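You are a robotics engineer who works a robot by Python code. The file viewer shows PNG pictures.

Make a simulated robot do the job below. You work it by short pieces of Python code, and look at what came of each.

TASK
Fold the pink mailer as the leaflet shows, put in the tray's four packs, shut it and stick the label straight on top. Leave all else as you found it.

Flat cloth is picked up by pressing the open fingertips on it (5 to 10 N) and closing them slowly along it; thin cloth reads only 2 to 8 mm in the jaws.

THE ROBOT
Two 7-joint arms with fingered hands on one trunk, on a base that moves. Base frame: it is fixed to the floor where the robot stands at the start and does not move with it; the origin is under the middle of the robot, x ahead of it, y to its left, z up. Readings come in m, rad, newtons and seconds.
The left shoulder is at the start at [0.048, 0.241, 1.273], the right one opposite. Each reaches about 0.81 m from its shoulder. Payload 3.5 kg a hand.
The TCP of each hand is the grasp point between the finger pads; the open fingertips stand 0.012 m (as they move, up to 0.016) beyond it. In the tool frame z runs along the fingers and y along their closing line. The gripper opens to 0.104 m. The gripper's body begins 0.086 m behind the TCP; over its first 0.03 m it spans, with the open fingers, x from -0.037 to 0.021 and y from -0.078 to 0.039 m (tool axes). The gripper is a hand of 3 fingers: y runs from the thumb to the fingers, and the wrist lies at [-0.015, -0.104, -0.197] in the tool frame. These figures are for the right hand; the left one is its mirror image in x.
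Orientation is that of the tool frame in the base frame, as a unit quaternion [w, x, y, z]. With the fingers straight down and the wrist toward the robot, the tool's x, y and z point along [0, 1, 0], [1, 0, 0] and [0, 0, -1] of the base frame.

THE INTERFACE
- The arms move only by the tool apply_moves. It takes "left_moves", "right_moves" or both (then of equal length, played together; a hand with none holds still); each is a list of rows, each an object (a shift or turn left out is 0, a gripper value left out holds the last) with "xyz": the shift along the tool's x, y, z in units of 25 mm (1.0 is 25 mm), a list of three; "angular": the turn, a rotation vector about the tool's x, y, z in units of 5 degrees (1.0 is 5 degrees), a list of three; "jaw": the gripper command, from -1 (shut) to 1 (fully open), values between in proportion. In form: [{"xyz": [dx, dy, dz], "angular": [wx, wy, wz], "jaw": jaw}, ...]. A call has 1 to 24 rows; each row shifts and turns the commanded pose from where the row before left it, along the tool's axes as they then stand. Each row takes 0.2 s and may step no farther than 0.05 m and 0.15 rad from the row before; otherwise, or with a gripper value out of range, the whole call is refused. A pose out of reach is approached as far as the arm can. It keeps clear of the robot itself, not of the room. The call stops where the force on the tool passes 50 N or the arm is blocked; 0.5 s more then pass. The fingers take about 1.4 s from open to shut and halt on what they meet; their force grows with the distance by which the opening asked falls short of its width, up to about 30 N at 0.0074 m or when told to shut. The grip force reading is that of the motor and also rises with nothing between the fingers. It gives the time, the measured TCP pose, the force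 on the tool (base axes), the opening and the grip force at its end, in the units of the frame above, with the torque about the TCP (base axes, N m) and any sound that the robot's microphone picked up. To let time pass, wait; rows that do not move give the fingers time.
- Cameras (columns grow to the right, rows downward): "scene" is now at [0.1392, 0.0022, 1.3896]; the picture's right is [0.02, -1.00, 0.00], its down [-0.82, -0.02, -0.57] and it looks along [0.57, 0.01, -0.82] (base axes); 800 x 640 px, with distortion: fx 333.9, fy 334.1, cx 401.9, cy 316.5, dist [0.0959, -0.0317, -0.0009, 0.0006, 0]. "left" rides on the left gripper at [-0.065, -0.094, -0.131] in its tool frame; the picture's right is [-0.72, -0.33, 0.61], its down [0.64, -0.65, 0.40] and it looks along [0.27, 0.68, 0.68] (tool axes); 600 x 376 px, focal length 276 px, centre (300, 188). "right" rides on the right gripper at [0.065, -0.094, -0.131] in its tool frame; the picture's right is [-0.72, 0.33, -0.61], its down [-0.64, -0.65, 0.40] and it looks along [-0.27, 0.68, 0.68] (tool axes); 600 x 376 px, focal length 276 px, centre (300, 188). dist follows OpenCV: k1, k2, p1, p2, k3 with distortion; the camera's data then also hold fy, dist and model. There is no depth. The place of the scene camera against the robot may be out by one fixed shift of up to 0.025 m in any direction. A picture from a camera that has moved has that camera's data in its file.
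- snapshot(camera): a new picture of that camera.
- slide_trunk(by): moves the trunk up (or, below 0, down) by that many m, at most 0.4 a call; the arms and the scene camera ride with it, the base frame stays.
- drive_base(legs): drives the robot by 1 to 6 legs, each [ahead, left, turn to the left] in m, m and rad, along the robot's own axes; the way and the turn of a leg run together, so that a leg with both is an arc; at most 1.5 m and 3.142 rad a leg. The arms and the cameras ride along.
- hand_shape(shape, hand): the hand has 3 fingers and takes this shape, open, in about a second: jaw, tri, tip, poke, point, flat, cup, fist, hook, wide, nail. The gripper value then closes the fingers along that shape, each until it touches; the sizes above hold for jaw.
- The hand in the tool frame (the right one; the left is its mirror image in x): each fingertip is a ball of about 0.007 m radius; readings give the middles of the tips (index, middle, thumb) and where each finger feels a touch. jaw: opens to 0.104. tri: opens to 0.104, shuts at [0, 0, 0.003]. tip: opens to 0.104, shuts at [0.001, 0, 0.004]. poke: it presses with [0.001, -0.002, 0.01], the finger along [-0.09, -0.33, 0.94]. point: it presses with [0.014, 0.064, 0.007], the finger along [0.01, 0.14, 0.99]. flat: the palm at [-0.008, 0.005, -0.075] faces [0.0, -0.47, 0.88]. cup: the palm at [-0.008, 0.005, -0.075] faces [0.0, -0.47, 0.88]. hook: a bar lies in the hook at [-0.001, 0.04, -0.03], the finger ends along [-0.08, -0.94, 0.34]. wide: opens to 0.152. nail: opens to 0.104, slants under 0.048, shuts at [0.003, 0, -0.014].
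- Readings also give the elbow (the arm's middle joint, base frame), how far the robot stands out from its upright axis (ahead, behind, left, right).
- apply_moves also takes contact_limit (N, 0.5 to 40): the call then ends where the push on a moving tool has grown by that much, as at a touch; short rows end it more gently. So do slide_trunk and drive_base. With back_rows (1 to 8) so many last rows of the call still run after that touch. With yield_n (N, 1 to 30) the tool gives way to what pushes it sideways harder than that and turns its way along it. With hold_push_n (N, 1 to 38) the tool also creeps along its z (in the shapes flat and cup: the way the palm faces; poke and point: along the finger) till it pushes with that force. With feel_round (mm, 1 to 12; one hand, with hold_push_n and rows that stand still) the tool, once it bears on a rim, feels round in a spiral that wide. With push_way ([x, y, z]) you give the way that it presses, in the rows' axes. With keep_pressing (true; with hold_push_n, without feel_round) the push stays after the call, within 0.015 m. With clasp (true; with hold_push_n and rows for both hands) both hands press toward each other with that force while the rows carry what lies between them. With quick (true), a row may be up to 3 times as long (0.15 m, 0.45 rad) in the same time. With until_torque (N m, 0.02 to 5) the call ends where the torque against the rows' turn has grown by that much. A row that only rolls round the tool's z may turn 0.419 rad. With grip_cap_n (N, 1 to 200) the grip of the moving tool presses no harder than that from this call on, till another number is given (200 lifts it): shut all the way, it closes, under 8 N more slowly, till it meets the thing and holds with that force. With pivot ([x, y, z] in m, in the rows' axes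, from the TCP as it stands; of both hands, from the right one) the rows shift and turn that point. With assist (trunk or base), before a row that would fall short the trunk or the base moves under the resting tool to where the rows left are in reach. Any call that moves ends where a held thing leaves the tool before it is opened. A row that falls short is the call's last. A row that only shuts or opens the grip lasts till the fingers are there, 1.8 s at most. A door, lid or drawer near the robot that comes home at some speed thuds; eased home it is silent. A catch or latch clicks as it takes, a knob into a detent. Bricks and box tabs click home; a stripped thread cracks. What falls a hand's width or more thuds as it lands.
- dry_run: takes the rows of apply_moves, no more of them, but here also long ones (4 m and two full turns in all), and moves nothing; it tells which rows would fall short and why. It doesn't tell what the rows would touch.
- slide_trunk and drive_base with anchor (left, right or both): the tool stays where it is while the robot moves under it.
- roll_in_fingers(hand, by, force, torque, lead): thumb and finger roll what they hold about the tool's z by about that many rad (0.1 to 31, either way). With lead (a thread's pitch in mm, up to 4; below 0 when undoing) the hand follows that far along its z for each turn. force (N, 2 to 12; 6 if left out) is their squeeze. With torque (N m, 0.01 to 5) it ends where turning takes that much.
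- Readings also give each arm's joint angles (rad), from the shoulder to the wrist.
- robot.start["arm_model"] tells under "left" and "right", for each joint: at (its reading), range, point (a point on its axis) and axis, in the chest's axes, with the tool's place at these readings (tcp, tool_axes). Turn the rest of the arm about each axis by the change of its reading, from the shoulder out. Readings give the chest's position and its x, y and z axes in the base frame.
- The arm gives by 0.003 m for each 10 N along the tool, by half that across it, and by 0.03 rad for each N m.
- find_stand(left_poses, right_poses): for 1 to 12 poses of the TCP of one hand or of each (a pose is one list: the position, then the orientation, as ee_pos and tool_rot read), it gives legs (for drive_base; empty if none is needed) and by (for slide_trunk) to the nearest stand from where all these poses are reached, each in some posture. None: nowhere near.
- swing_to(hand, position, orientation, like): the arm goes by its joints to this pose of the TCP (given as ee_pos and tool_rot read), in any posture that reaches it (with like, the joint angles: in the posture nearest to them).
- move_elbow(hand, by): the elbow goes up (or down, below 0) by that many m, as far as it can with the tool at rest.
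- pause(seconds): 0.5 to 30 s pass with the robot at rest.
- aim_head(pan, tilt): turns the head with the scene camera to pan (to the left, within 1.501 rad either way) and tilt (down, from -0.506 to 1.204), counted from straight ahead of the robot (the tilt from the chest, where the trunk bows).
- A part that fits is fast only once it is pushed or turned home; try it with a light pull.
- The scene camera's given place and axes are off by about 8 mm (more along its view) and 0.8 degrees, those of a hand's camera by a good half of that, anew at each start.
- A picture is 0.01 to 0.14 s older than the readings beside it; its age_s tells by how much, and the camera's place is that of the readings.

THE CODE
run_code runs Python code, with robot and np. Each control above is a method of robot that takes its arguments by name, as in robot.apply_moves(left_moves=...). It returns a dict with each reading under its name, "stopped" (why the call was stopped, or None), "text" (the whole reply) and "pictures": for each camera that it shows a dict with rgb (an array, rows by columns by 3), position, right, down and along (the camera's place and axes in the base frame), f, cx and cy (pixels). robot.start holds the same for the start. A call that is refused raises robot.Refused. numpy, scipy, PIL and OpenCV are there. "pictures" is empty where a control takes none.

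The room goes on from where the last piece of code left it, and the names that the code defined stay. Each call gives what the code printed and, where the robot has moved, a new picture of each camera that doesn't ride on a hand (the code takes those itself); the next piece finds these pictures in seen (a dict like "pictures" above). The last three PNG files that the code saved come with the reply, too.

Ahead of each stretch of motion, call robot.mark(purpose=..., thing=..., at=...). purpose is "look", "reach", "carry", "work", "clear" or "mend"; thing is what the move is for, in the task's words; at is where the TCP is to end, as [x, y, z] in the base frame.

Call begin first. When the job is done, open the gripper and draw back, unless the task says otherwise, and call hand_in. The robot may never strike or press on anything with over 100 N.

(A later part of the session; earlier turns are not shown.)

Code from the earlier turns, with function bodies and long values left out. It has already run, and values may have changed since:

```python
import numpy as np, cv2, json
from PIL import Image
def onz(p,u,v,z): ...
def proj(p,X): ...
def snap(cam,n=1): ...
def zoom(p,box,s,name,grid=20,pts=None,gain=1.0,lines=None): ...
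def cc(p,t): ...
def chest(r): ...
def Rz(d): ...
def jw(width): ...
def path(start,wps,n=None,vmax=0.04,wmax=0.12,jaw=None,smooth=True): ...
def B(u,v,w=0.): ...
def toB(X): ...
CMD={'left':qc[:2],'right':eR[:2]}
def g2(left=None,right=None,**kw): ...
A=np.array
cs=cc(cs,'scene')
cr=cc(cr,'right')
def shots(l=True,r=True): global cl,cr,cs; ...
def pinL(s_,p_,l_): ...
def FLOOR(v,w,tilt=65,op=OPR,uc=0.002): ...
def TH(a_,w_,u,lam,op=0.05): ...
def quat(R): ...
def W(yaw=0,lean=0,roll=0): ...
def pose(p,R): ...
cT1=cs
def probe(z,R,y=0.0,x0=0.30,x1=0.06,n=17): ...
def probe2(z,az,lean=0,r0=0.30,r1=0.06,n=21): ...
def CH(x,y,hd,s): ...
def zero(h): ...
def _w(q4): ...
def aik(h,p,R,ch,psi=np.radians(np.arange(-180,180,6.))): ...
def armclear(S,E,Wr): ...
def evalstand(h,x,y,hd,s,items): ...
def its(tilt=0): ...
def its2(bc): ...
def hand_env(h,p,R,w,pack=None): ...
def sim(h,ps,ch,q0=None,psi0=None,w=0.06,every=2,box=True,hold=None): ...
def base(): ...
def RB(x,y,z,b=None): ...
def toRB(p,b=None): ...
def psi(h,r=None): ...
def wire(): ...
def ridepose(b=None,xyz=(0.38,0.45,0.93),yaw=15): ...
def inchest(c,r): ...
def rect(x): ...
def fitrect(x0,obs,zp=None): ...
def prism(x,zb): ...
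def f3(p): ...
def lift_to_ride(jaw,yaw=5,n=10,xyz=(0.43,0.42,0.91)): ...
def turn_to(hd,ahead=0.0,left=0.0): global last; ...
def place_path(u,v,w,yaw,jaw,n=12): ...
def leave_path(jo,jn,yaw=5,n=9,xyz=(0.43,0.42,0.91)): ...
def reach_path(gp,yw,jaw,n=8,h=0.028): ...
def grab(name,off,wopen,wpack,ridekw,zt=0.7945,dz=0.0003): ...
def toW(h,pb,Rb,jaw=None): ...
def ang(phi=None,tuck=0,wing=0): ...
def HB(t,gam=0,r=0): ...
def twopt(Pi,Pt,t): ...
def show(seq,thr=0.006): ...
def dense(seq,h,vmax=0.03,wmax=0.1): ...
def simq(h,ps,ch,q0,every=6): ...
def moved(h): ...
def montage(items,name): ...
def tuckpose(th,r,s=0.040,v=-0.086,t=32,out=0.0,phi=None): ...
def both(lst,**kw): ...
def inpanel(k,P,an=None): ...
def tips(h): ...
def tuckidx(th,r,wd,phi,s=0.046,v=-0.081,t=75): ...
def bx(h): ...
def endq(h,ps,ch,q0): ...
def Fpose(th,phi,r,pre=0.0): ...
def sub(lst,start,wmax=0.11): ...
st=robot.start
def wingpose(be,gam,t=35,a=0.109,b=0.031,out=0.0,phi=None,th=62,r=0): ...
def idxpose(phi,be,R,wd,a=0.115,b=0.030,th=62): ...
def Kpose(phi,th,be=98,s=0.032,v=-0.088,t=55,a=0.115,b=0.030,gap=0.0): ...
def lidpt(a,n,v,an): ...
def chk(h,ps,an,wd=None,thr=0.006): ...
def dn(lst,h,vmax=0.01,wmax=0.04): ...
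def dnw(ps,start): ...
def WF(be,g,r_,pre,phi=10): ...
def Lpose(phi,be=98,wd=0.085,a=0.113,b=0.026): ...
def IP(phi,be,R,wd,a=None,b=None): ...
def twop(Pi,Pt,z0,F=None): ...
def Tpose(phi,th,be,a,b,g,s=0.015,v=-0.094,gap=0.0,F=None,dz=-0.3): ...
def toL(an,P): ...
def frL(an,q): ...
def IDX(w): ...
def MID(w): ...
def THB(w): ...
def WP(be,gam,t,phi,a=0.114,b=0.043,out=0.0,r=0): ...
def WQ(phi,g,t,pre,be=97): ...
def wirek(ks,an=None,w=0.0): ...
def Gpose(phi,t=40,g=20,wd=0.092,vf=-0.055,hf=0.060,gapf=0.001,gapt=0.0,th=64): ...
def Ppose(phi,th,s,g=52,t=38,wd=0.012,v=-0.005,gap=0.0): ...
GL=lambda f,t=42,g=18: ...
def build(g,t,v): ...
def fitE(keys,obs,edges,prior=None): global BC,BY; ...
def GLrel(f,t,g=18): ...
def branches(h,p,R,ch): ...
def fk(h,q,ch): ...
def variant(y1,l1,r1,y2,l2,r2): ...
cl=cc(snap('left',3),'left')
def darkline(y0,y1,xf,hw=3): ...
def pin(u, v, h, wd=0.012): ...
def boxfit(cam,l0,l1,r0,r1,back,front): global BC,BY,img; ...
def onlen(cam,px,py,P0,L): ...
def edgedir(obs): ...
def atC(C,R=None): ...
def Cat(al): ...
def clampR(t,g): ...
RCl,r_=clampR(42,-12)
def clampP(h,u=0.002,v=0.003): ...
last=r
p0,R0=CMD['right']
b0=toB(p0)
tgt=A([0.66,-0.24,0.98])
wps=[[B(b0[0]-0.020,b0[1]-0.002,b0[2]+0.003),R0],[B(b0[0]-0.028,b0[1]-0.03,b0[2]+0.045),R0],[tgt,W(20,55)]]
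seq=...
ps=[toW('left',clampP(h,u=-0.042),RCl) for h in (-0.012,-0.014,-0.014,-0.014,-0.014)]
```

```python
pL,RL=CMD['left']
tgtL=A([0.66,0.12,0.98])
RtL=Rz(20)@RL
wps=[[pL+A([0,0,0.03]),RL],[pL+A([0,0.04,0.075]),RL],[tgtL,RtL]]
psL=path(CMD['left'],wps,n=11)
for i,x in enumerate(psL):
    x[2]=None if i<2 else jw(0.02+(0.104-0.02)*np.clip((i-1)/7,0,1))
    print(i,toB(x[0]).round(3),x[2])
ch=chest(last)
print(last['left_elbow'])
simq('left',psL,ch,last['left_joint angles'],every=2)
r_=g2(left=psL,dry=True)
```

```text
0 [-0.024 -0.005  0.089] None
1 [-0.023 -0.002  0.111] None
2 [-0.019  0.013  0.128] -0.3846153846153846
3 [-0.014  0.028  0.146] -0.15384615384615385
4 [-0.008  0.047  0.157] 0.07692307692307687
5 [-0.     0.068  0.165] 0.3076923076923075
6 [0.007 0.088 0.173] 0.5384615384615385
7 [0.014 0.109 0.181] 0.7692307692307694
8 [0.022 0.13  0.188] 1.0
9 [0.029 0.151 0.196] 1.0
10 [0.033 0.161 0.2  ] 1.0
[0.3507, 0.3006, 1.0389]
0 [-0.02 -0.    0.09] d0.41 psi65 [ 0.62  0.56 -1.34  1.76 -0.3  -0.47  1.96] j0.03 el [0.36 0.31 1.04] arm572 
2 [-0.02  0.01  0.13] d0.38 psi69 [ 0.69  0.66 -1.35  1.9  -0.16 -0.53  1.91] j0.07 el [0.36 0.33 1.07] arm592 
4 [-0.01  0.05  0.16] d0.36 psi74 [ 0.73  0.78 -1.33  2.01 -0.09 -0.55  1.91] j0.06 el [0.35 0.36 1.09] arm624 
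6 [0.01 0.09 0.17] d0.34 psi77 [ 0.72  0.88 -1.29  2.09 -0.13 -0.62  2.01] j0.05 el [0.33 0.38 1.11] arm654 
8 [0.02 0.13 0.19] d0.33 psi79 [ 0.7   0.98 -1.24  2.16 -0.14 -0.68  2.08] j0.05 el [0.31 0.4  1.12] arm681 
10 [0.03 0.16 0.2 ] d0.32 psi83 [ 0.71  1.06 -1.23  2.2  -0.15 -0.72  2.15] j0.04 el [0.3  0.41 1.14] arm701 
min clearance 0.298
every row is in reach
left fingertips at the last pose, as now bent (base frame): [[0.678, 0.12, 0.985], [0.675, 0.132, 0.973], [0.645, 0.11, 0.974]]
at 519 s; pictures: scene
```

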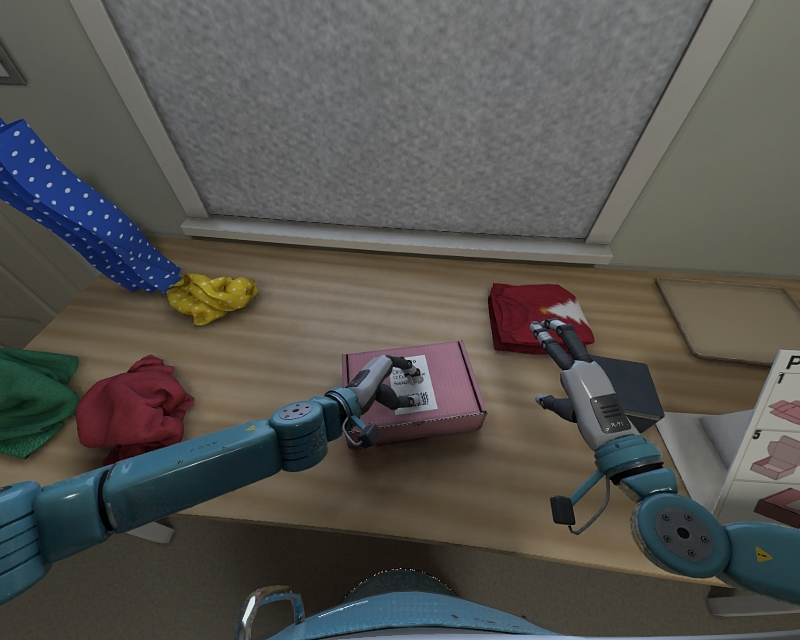

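```python
robot.mark(purpose='clear',thing='label',at=[float(v) for v in tgtL])
ps=path(CMD['left'],[[pL+A([0,0,0.028]),RL],[pL+A([-0.004,0.03,0.062]),RL]],n=4)
ps[-2][2]=jw(0.030); ps[-1][2]=jw(0.042)
r=g2(left=ps)
shots(r=False)
zoom(cs,(320,320,510,470),5.5,'a.png',gain=1.3,grid=0)
zoom(cl,(220,150,560,376),3.5,'b.png',gain=1.1,grid=0)
```

```text
t 519.9 stopped: None
left [ 0.6465 -0.0258  0.919 ] [0.347, 0.655, 0.644, -0.188] F [0.0, 0.4, 0.5] M [0.01, -0.02, 0.0] w 0.0412 gf 0.1 q [0.716, 0.709, -1.367, 1.96, -0.145, -0.538, 1.92]
  * left joints allow a turn about the tool's z of [5.411, -2.443]
at 520 s; pictures: scene, a.png, b.png
```

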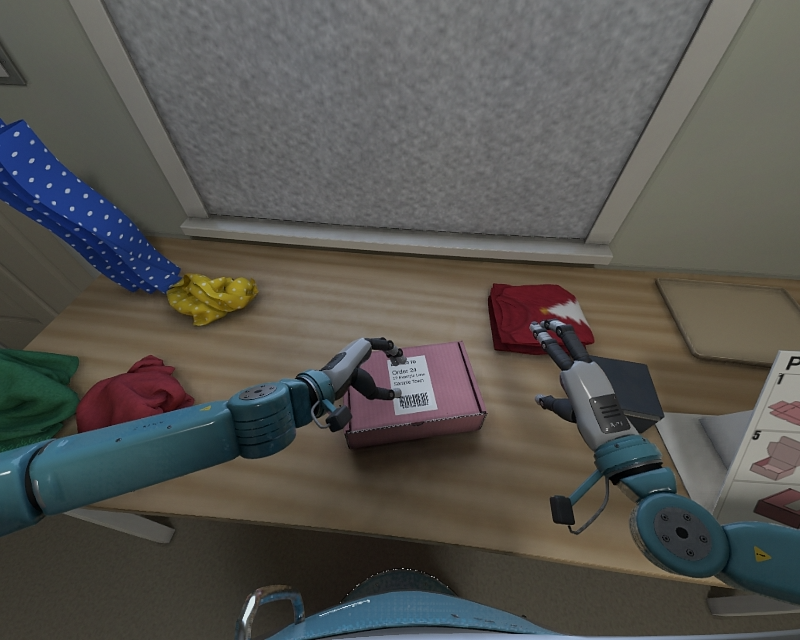

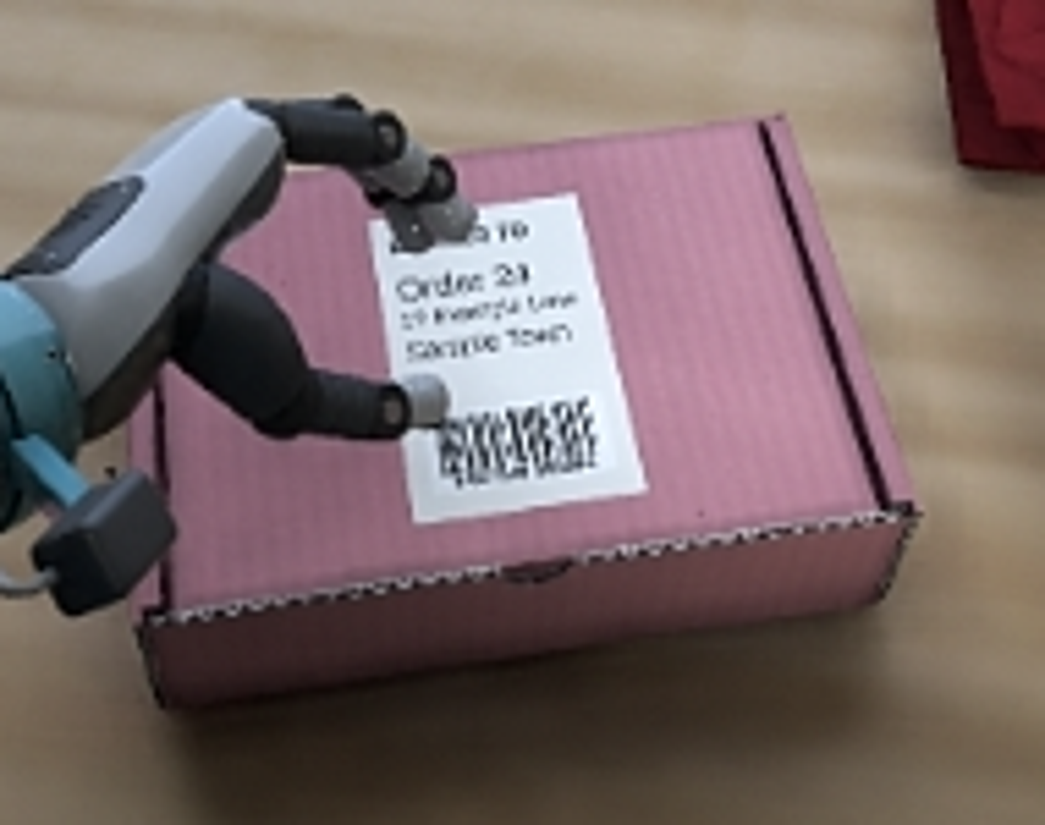

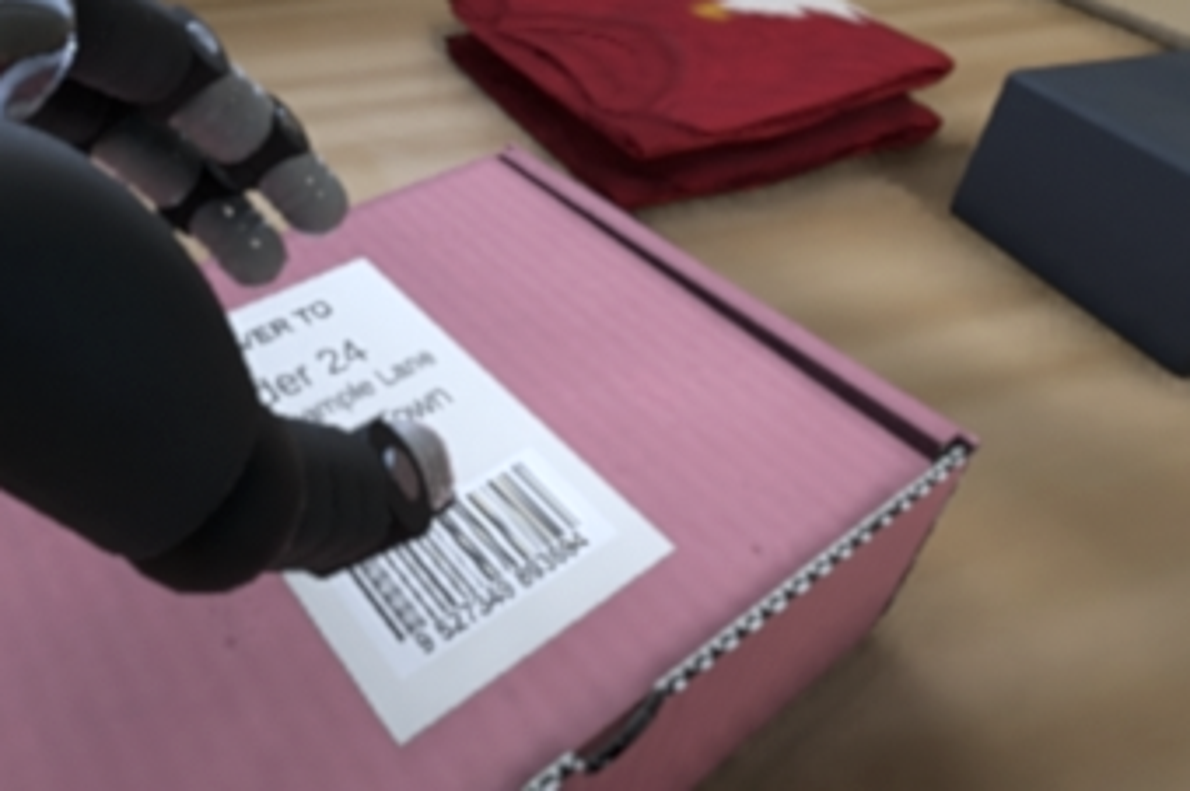

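```python
cr=cc(snap('right',6),'right'); cl=cc(snap('left',6),'left'); cs=cc(snap('scene',6),'scene')
zoom(cr,(0,180,100,270),10,'c.png',gain=1.1,grid=0)
zoom(cl,(270,205,430,330),7,'b.png',gain=1.1,grid=20)
zoom(cs,(370,340,460,430),11,'a.png',gain=1.3,grid=10)
```

```text
at 520 s; pictures: c.png, b.png, a.png
```

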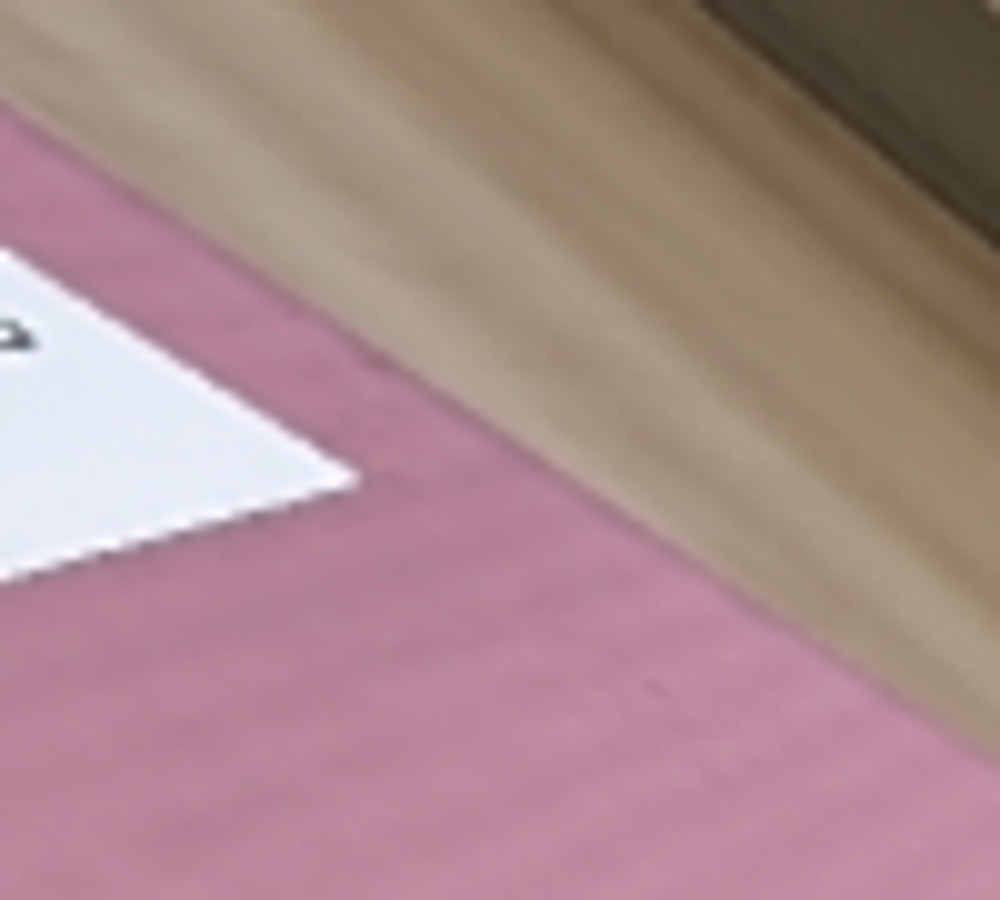

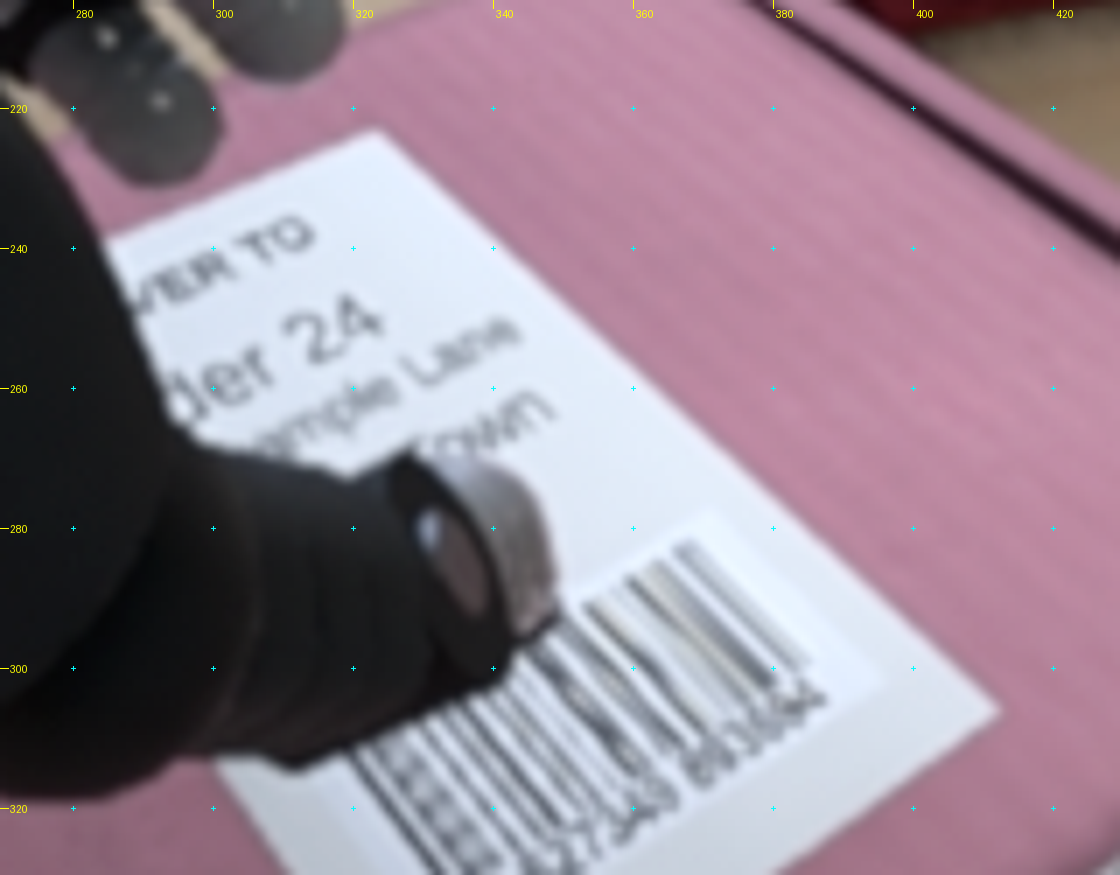

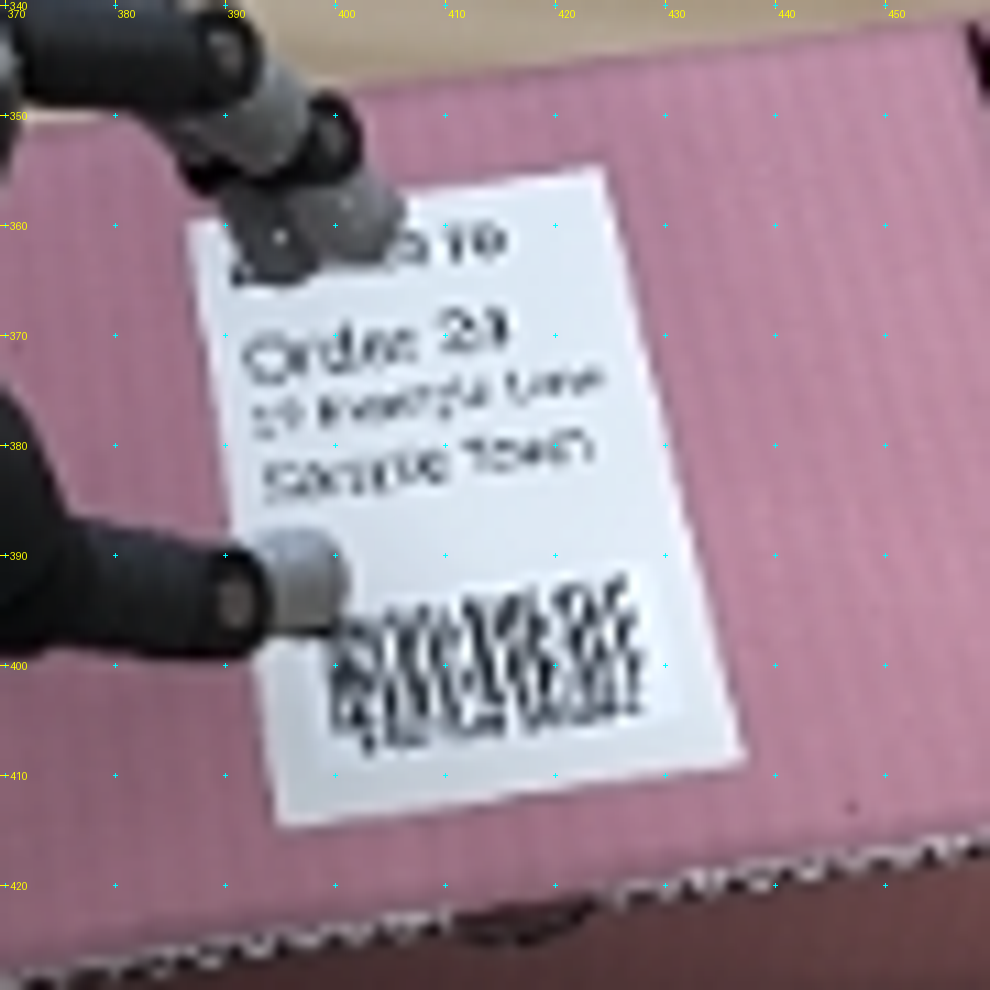

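```python
robot.mark(purpose='clear',thing='label',at=[float(v) for v in tgtL])
ps=path(CMD['left'],[[tgtL,Rz(8)@RL]],n=7)
for i,x in enumerate(ps): x[2]=jw(0.042+(0.104-0.042)*np.clip((i+1)/6,0,1))
r=g2(left=ps)
cs=cc(snap('scene',6),'scene'); cl=cc(snap('left',4),'left')
zoom(cs,(320,325,510,465),6,'a.png',gain=1.3,grid=10)
Image.fromarray(cl['rgb']).resize((1200,752),Image.BICUBIC).save('b.png')
```

```text
t 521.8 stopped: None
left [0.6605 0.1212 0.9815] [0.358, 0.609, 0.689, -0.163] F [-0.2, -0.6, 0.6] M [-0.04, 0.03, -0.01] w 0.0987 gf 0.1 q [0.799, 1.115, -1.272, 2.093, 0.052, -0.396, 1.957]
  * left joints allow a turn about the tool's z of [6.283, -2.269]
at 522 s; pictures: scene, a.png, b.png
```

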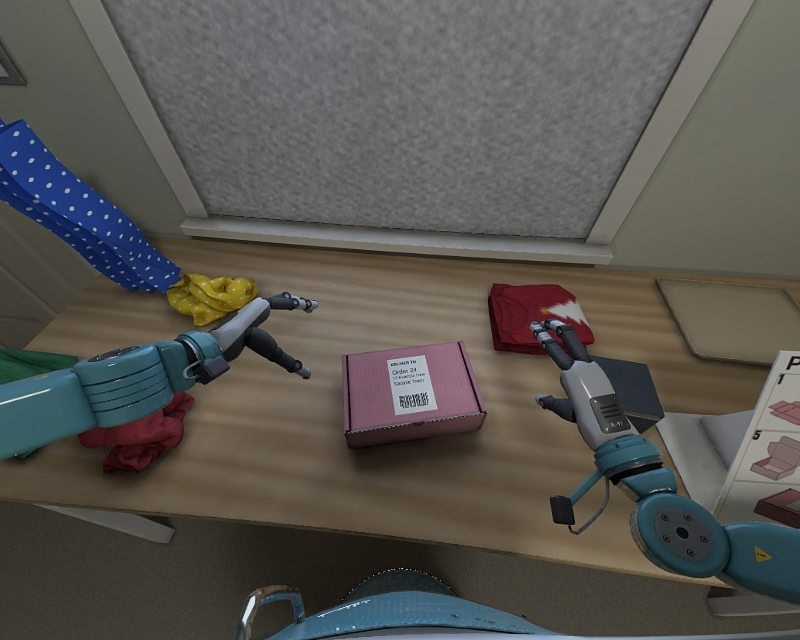

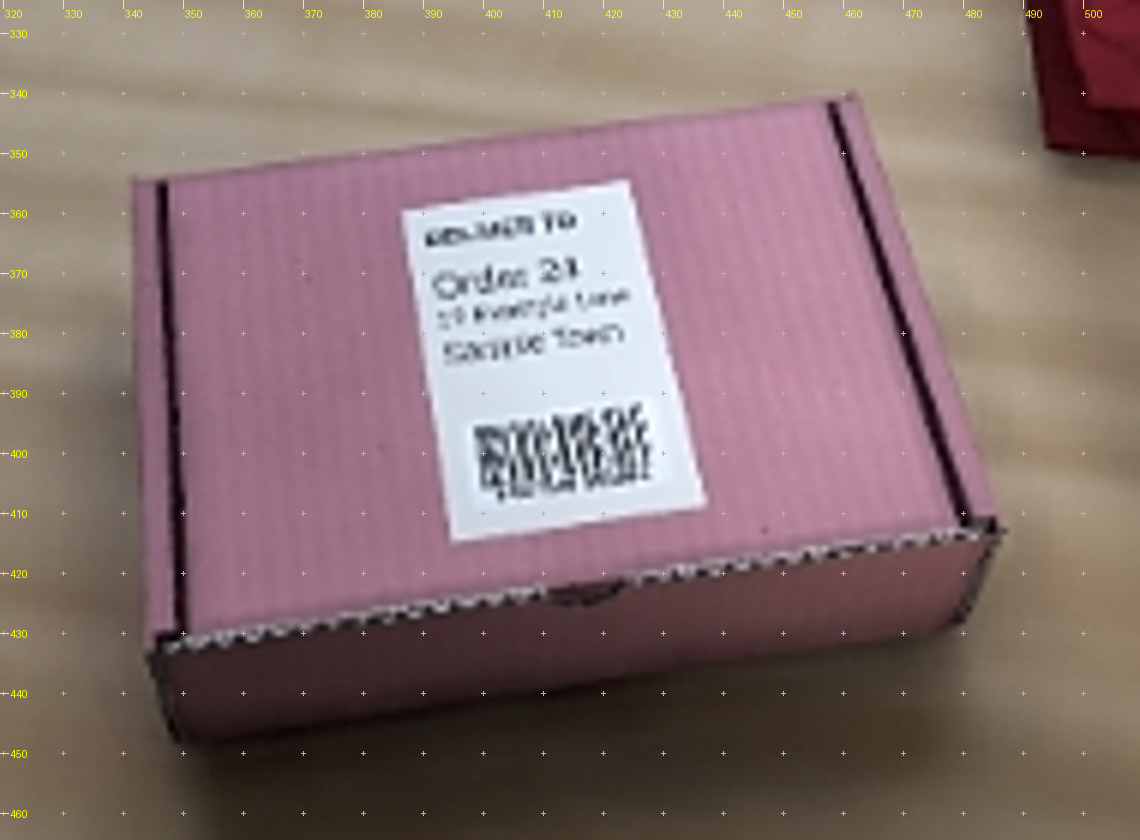

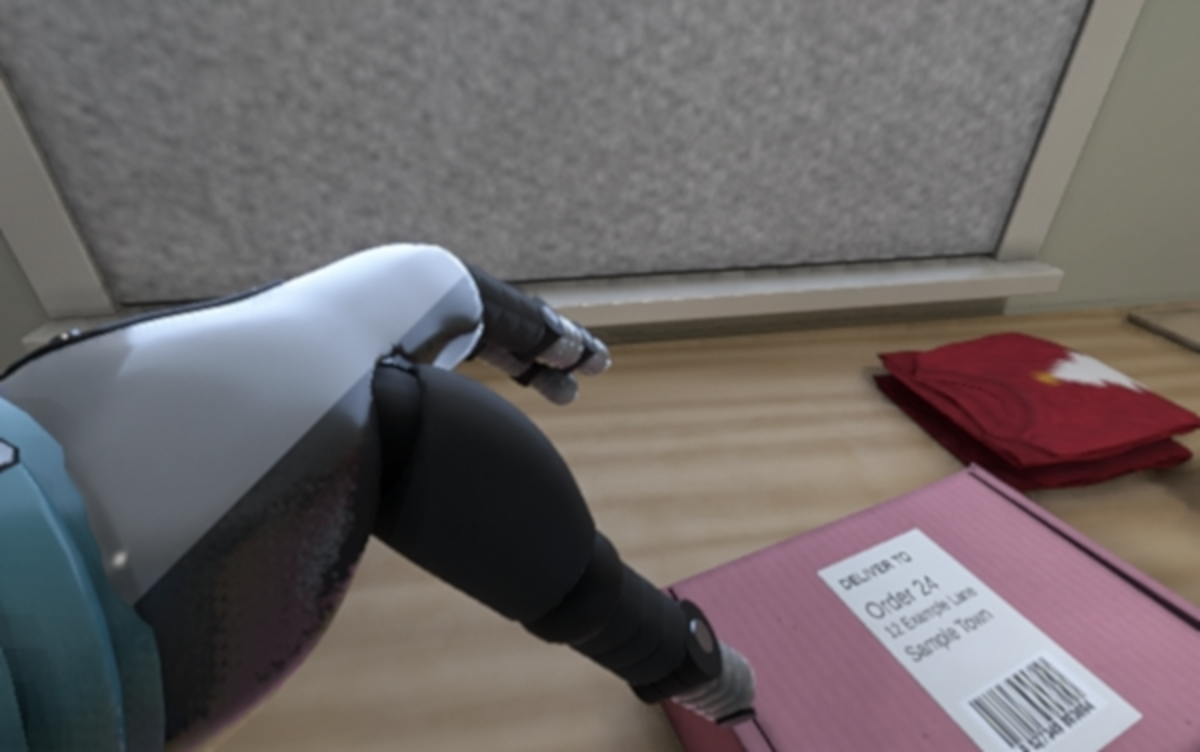

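```python
z=0.858
Lc=A([toB(onz(cs,u,v,z))[:2] for u,v in [(386.4,359.8),(424.2,354.4),(437.3,408.6),(394.9,414.7)]])
Bc_=A([toB(onz(cs,u,v,z))[:2] for u,v in [(341.6,354.2),(461.8,339.8),(486.5,413.0),(344.3,433.0)]])
def ang(Q):
    e=[Q[0]-Q[3],Q[1]-Q[2]]; f=[Q[0]-Q[1],Q[3]-Q[2]]
    return np.mean([np.degrees(np.arctan2(a[1],a[0])) for a in e]),np.mean([np.degrees(np.arctan2(-a[0],a[1])) for a in f])
print(Lc.round(4),Bc_.round(4),ang(Lc),ang(Bc_),Lc.mean(0)-Bc_.mean(0))
s0=st['pictures']['scene']
Image.fromarray(s0['rgb']).save('a.png')
# warp start picture onto the present view at table height
import cv2
s0c=cc(s0,'scene') 
uu,vv=np.meshgrid(np.arange(0,800,8),np.arange(200,640,8))
P=A([onz(cs,u,v,0.79) for u,v in zip(uu.ravel(),vv.ravel())])
uv=proj(s0c,P).reshape(uu.shape+(2,)).astype(np.float32)
uv=cv2.resize(uv,(800,440),interpolation=cv2.INTER_LINEAR)
wv=cv2.remap(s0['rgb'].astype(np.uint8),uv[...,0],uv[...,1],cv2.INTER_LINEAR)
Image.fromarray(np.vstack([wv,np.clip(cs['rgb'][200:],0,255).astype(np.uint8)])).save('b.png')
```

```text
[[ 0.0511  0.0368]
 [ 0.0529 -0.0392]
 [-0.0624 -0.0396]
 [-0.0627  0.0358]] [[ 0.0771  0.1229]
 [ 0.0773 -0.1229]
 [-0.082  -0.1224]
 [-0.0812  0.1233]] (np.float64(0.35728424851306956), np.float64(0.7908172568179179)) (np.float64(-0.1584671924637663), np.float64(-0.06438011583328519)) [-0.0031 -0.0018]
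at 522 s; pictures: a.png, b.png
```

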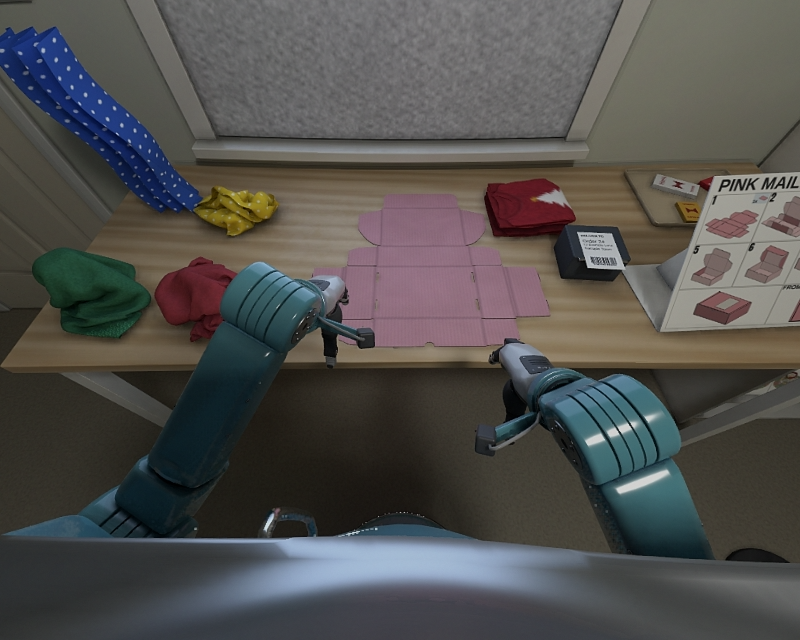

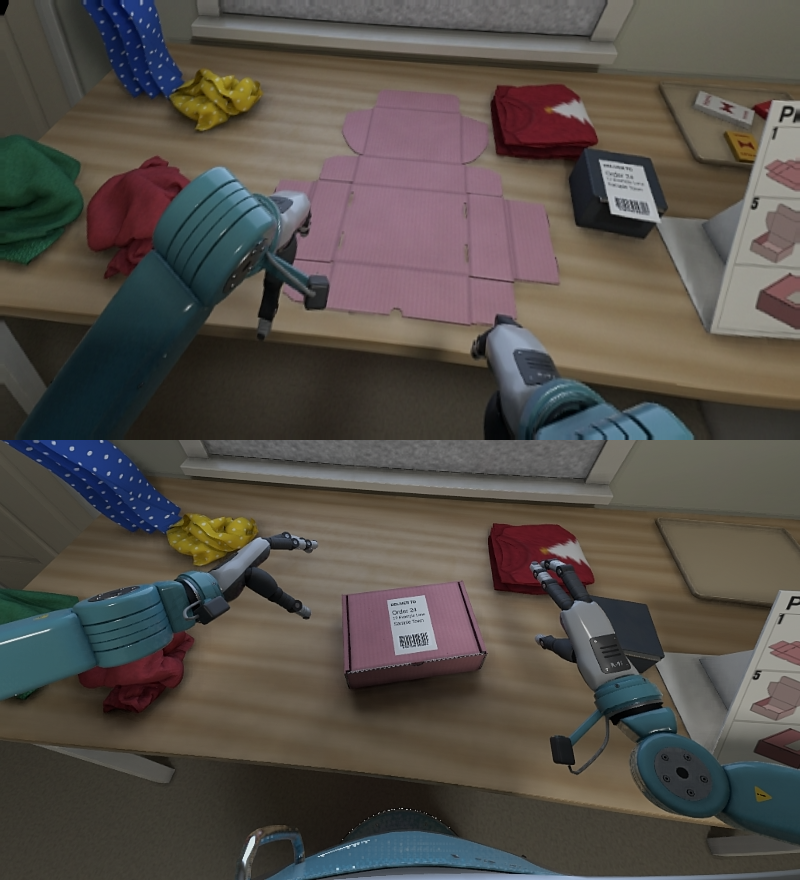

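```python
zoom(s0,(660,165,800,340),5.5,'a.png',gain=1.3,grid=0)
import glob,os
print(sorted(glob.glob('*.png'),key=os.path.getmtime)[:60])
```

```text
['l.png', 'r.png', 's.png', 'c.png', 'b.png', 'a.png']
at 522 s; pictures: a.png
```

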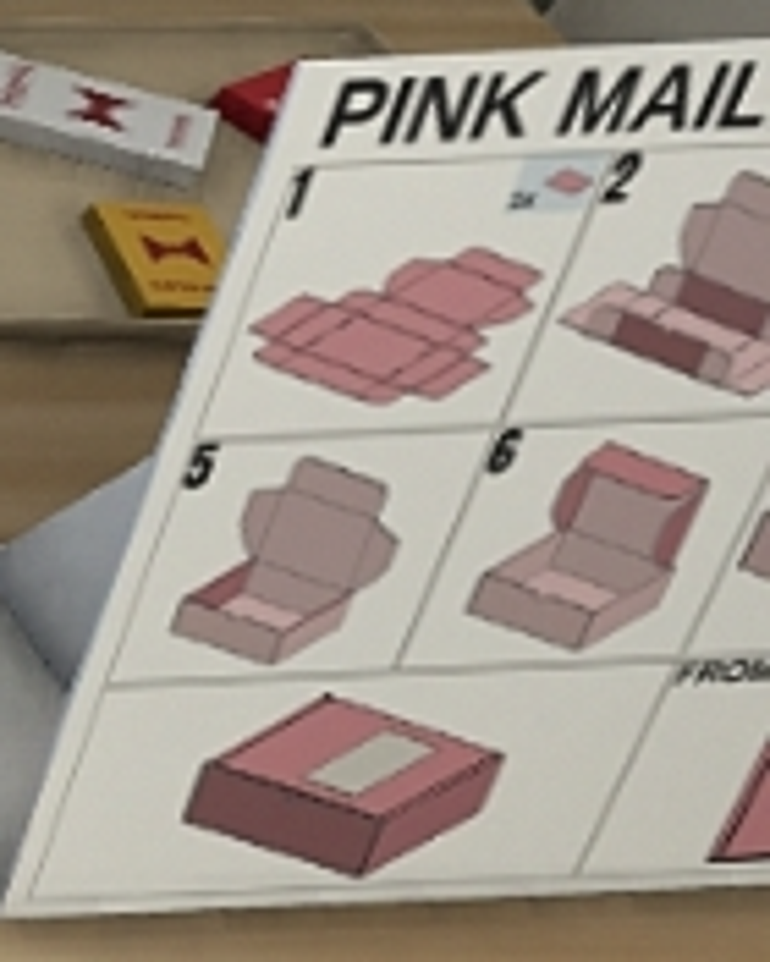

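```python
pics={k:v for k,v in globals().items() if isinstance(v,dict) and 'rgb' in v and 'along' in v}
for k,v in pics.items(): print(k,v['rgb'].shape,np.round(v['position'],2),np.round(v['along'],2))
```

```text
S0 (640, 800, 3) [0.14 0.   1.39] [ 0.57  0.01 -0.82]
L0 (376, 600, 3) [0.32 0.06 1.07] [ 0.68  0.27 -0.68]
S3 (640, 800, 3) [0.17 0.   1.3 ] [ 0.57  0.   -0.82]
L3 (376, 600, 3) [0.32 0.06 0.98] [ 0.68  0.27 -0.68]
R3 (376, 600, 3) [ 0.23 -0.07  0.96] [ 0.65 -0.27 -0.71]
S4 (640, 800, 3) [ 0.26 -0.03  1.3 ] [ 0.57  0.02 -0.82]
L4 (376, 600, 3) [0.41 0.03 0.98] [ 0.67  0.29 -0.68]
R4 (376, 600, 3) [ 0.32 -0.1   0.96] [ 0.65 -0.24 -0.72]
S5 (640, 800, 3) [ 0.26 -0.03  1.3 ] [ 0.57  0.02 -0.82]
L5 (376, 600, 3) [ 0.39 -0.08  0.95] [ 0.67  0.3  -0.68]
R5 (376, 600, 3) [ 0.55 -0.25  0.91] [ 0.41  0.81 -0.42]
L6 (376, 600, 3) [ 0.41 -0.08  0.93] [ 0.72  0.3  -0.63]
S7 (640, 800, 3) [ 0.26 -0.03  1.3 ] [ 0.57  0.02 -0.82]
L7 (376, 600, 3) [0.54 0.3  0.98] [ 0.36 -0.47 -0.81]
R7 (376, 600, 3) [ 0.33 -0.17  0.84] [ 0.41  0.89 -0.18]
cs (640, 800, 3) [ 0.36 -0.07  1.41] [ 0.65  0.08 -0.76]
cl (376, 600, 3) [0.53 0.15 1.1 ] [ 0.84 -0.12 -0.52]
cr (376, 600, 3) [ 0.48 -0.24  0.98] [0.98 0.07 0.16]
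tc (376, 600, 3) [-0.06 -0.09 -0.14] [0.28 0.67 0.69]
c4 (640, 800, 3) [ 0.25 -0.02  1.31] [ 0.57  0.01 -0.82]
cs_front (640, 800, 3) [ 0.17 -0.03  1.31] [ 0.57  0.01 -0.82]
cT1 (640, 800, 3) [ 0.17 -0.1   1.34] [ 0.63 -0.52 -0.58]
s0 (640, 800, 3) [0.14 0.   1.39] [ 0.57  0.01 -0.82]
cT2 (640, 800, 3) [ 0.14 -0.1   1.43] [ 0.63 -0.52 -0.58]
cT3 (640, 800, 3) [ 0.32 -0.1   1.43] [ 0.63 -0.52 -0.58]
cT4 (640, 800, 3) [ 0.32 -0.1   1.44] [ 0.63 -0.52 -0.58]
cP1 (640, 800, 3) [ 0.43 -0.67  1.42] [ 0.68 -0.18 -0.71]
cP1l (376, 600, 3) [ 0.8  -0.69  1.05] [ 0.64 -0.33 -0.69]
cP2l (376, 600, 3) [ 0.92 -0.76  0.96] [ 0.72 -0.1  -0.69]
cB1 (640, 800, 3) [ 0.42 -0.53  1.42] [ 0.51  0.5  -0.71]
cP3l (376, 600, 3) [ 0.79 -0.76  1.05] [ 0.47 -0.56 -0.69]
cP4l (376, 600, 3) [ 0.92 -0.81  0.96] [ 0.53 -0.49 -0.69]
cP5l (376, 600, 3) [ 0.79 -0.77  1.05] [ 0.49 -0.54 -0.69]
cP6l (376, 600, 3) [ 0.86 -0.66  0.96] [ 0.22 -0.69 -0.69]
cP7l (376, 600, 3) [ 0.81 -0.68  1.05] [ 0.55 -0.48 -0.69]
cam (376, 600, 3) [ 0.74 -0.24  1.15] [ 0.73  0.64 -0.25]
cP8l (376, 600, 3) [ 0.84 -0.79  0.96] [ 0.44 -0.57 -0.69]
cP9l (376, 600, 3) [ 0.8  -0.73  1.05] [ 0.52 -0.5  -0.69]
cE1 (640, 800, 3) [ 0.42 -0.54  1.42] [ 0.54  0.46 -0.71]
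cE1l (376, 600, 3) [ 0.64 -0.18  1.05] [ 0.59  0.43 -0.68]
cF1 (640, 800, 3) [ 0.36 -0.07  1.41] [ 0.65  0.08 -0.76]
cG (640, 800, 3) [ 0.36 -0.07  1.41] [ 0.65  0.08 -0.76]
cGl (376, 600, 3) [0.63 0.18 1.15] [ 0.94 -0.21 -0.25]
cGr (376, 600, 3) [ 0.74 -0.24  1.15] [ 0.73  0.64 -0.25]
cL0 (640, 800, 3) [ 0.36 -0.07  1.41] [ 0.65  0.08 -0.76]
cR0 (376, 600, 3) [ 0.44 -0.35  0.86] [ 0.92 -0.33  0.21]
cs_ (640, 800, 3) [ 0.36 -0.07  1.41] [ 0.65  0.08 -0.76]
s0c (640, 800, 3) [0.12 0.01 1.4 ] [ 0.57  0.01 -0.82]
at 522 s; pictures: none, as the robot has not moved
```

```python
Image.fromarray(np.clip(cT1['rgb'],0,255).astype(np.uint8)).save('a.png')
zoom(cT1,(380,260,700,500),3.6,'b.png',gain=1.2,grid=0)
```

```text
at 522 s; pictures: a.png, b.png
```

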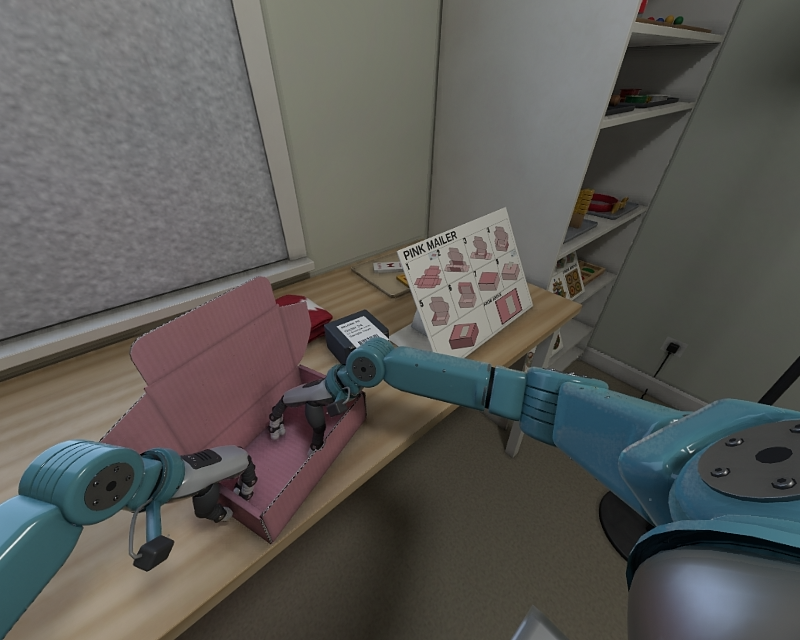

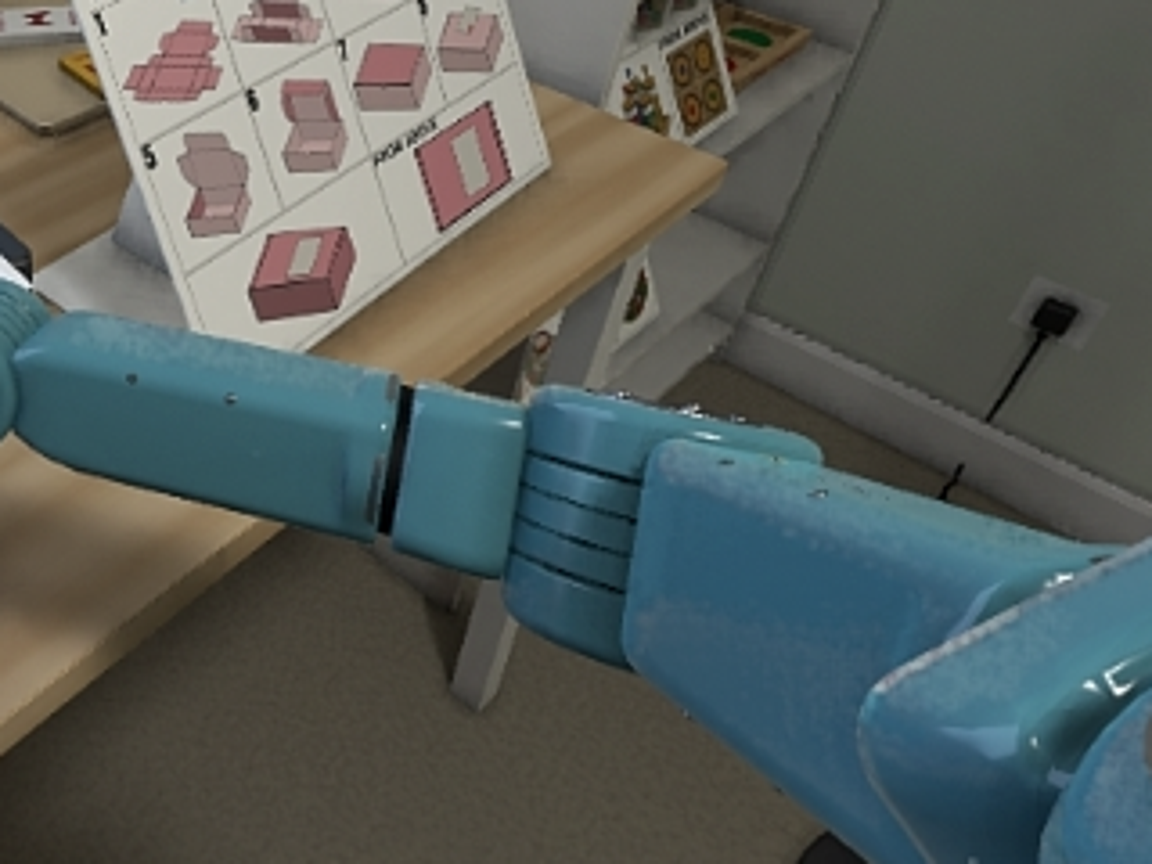

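Request:
hand_in()

```text
Handed in.
```

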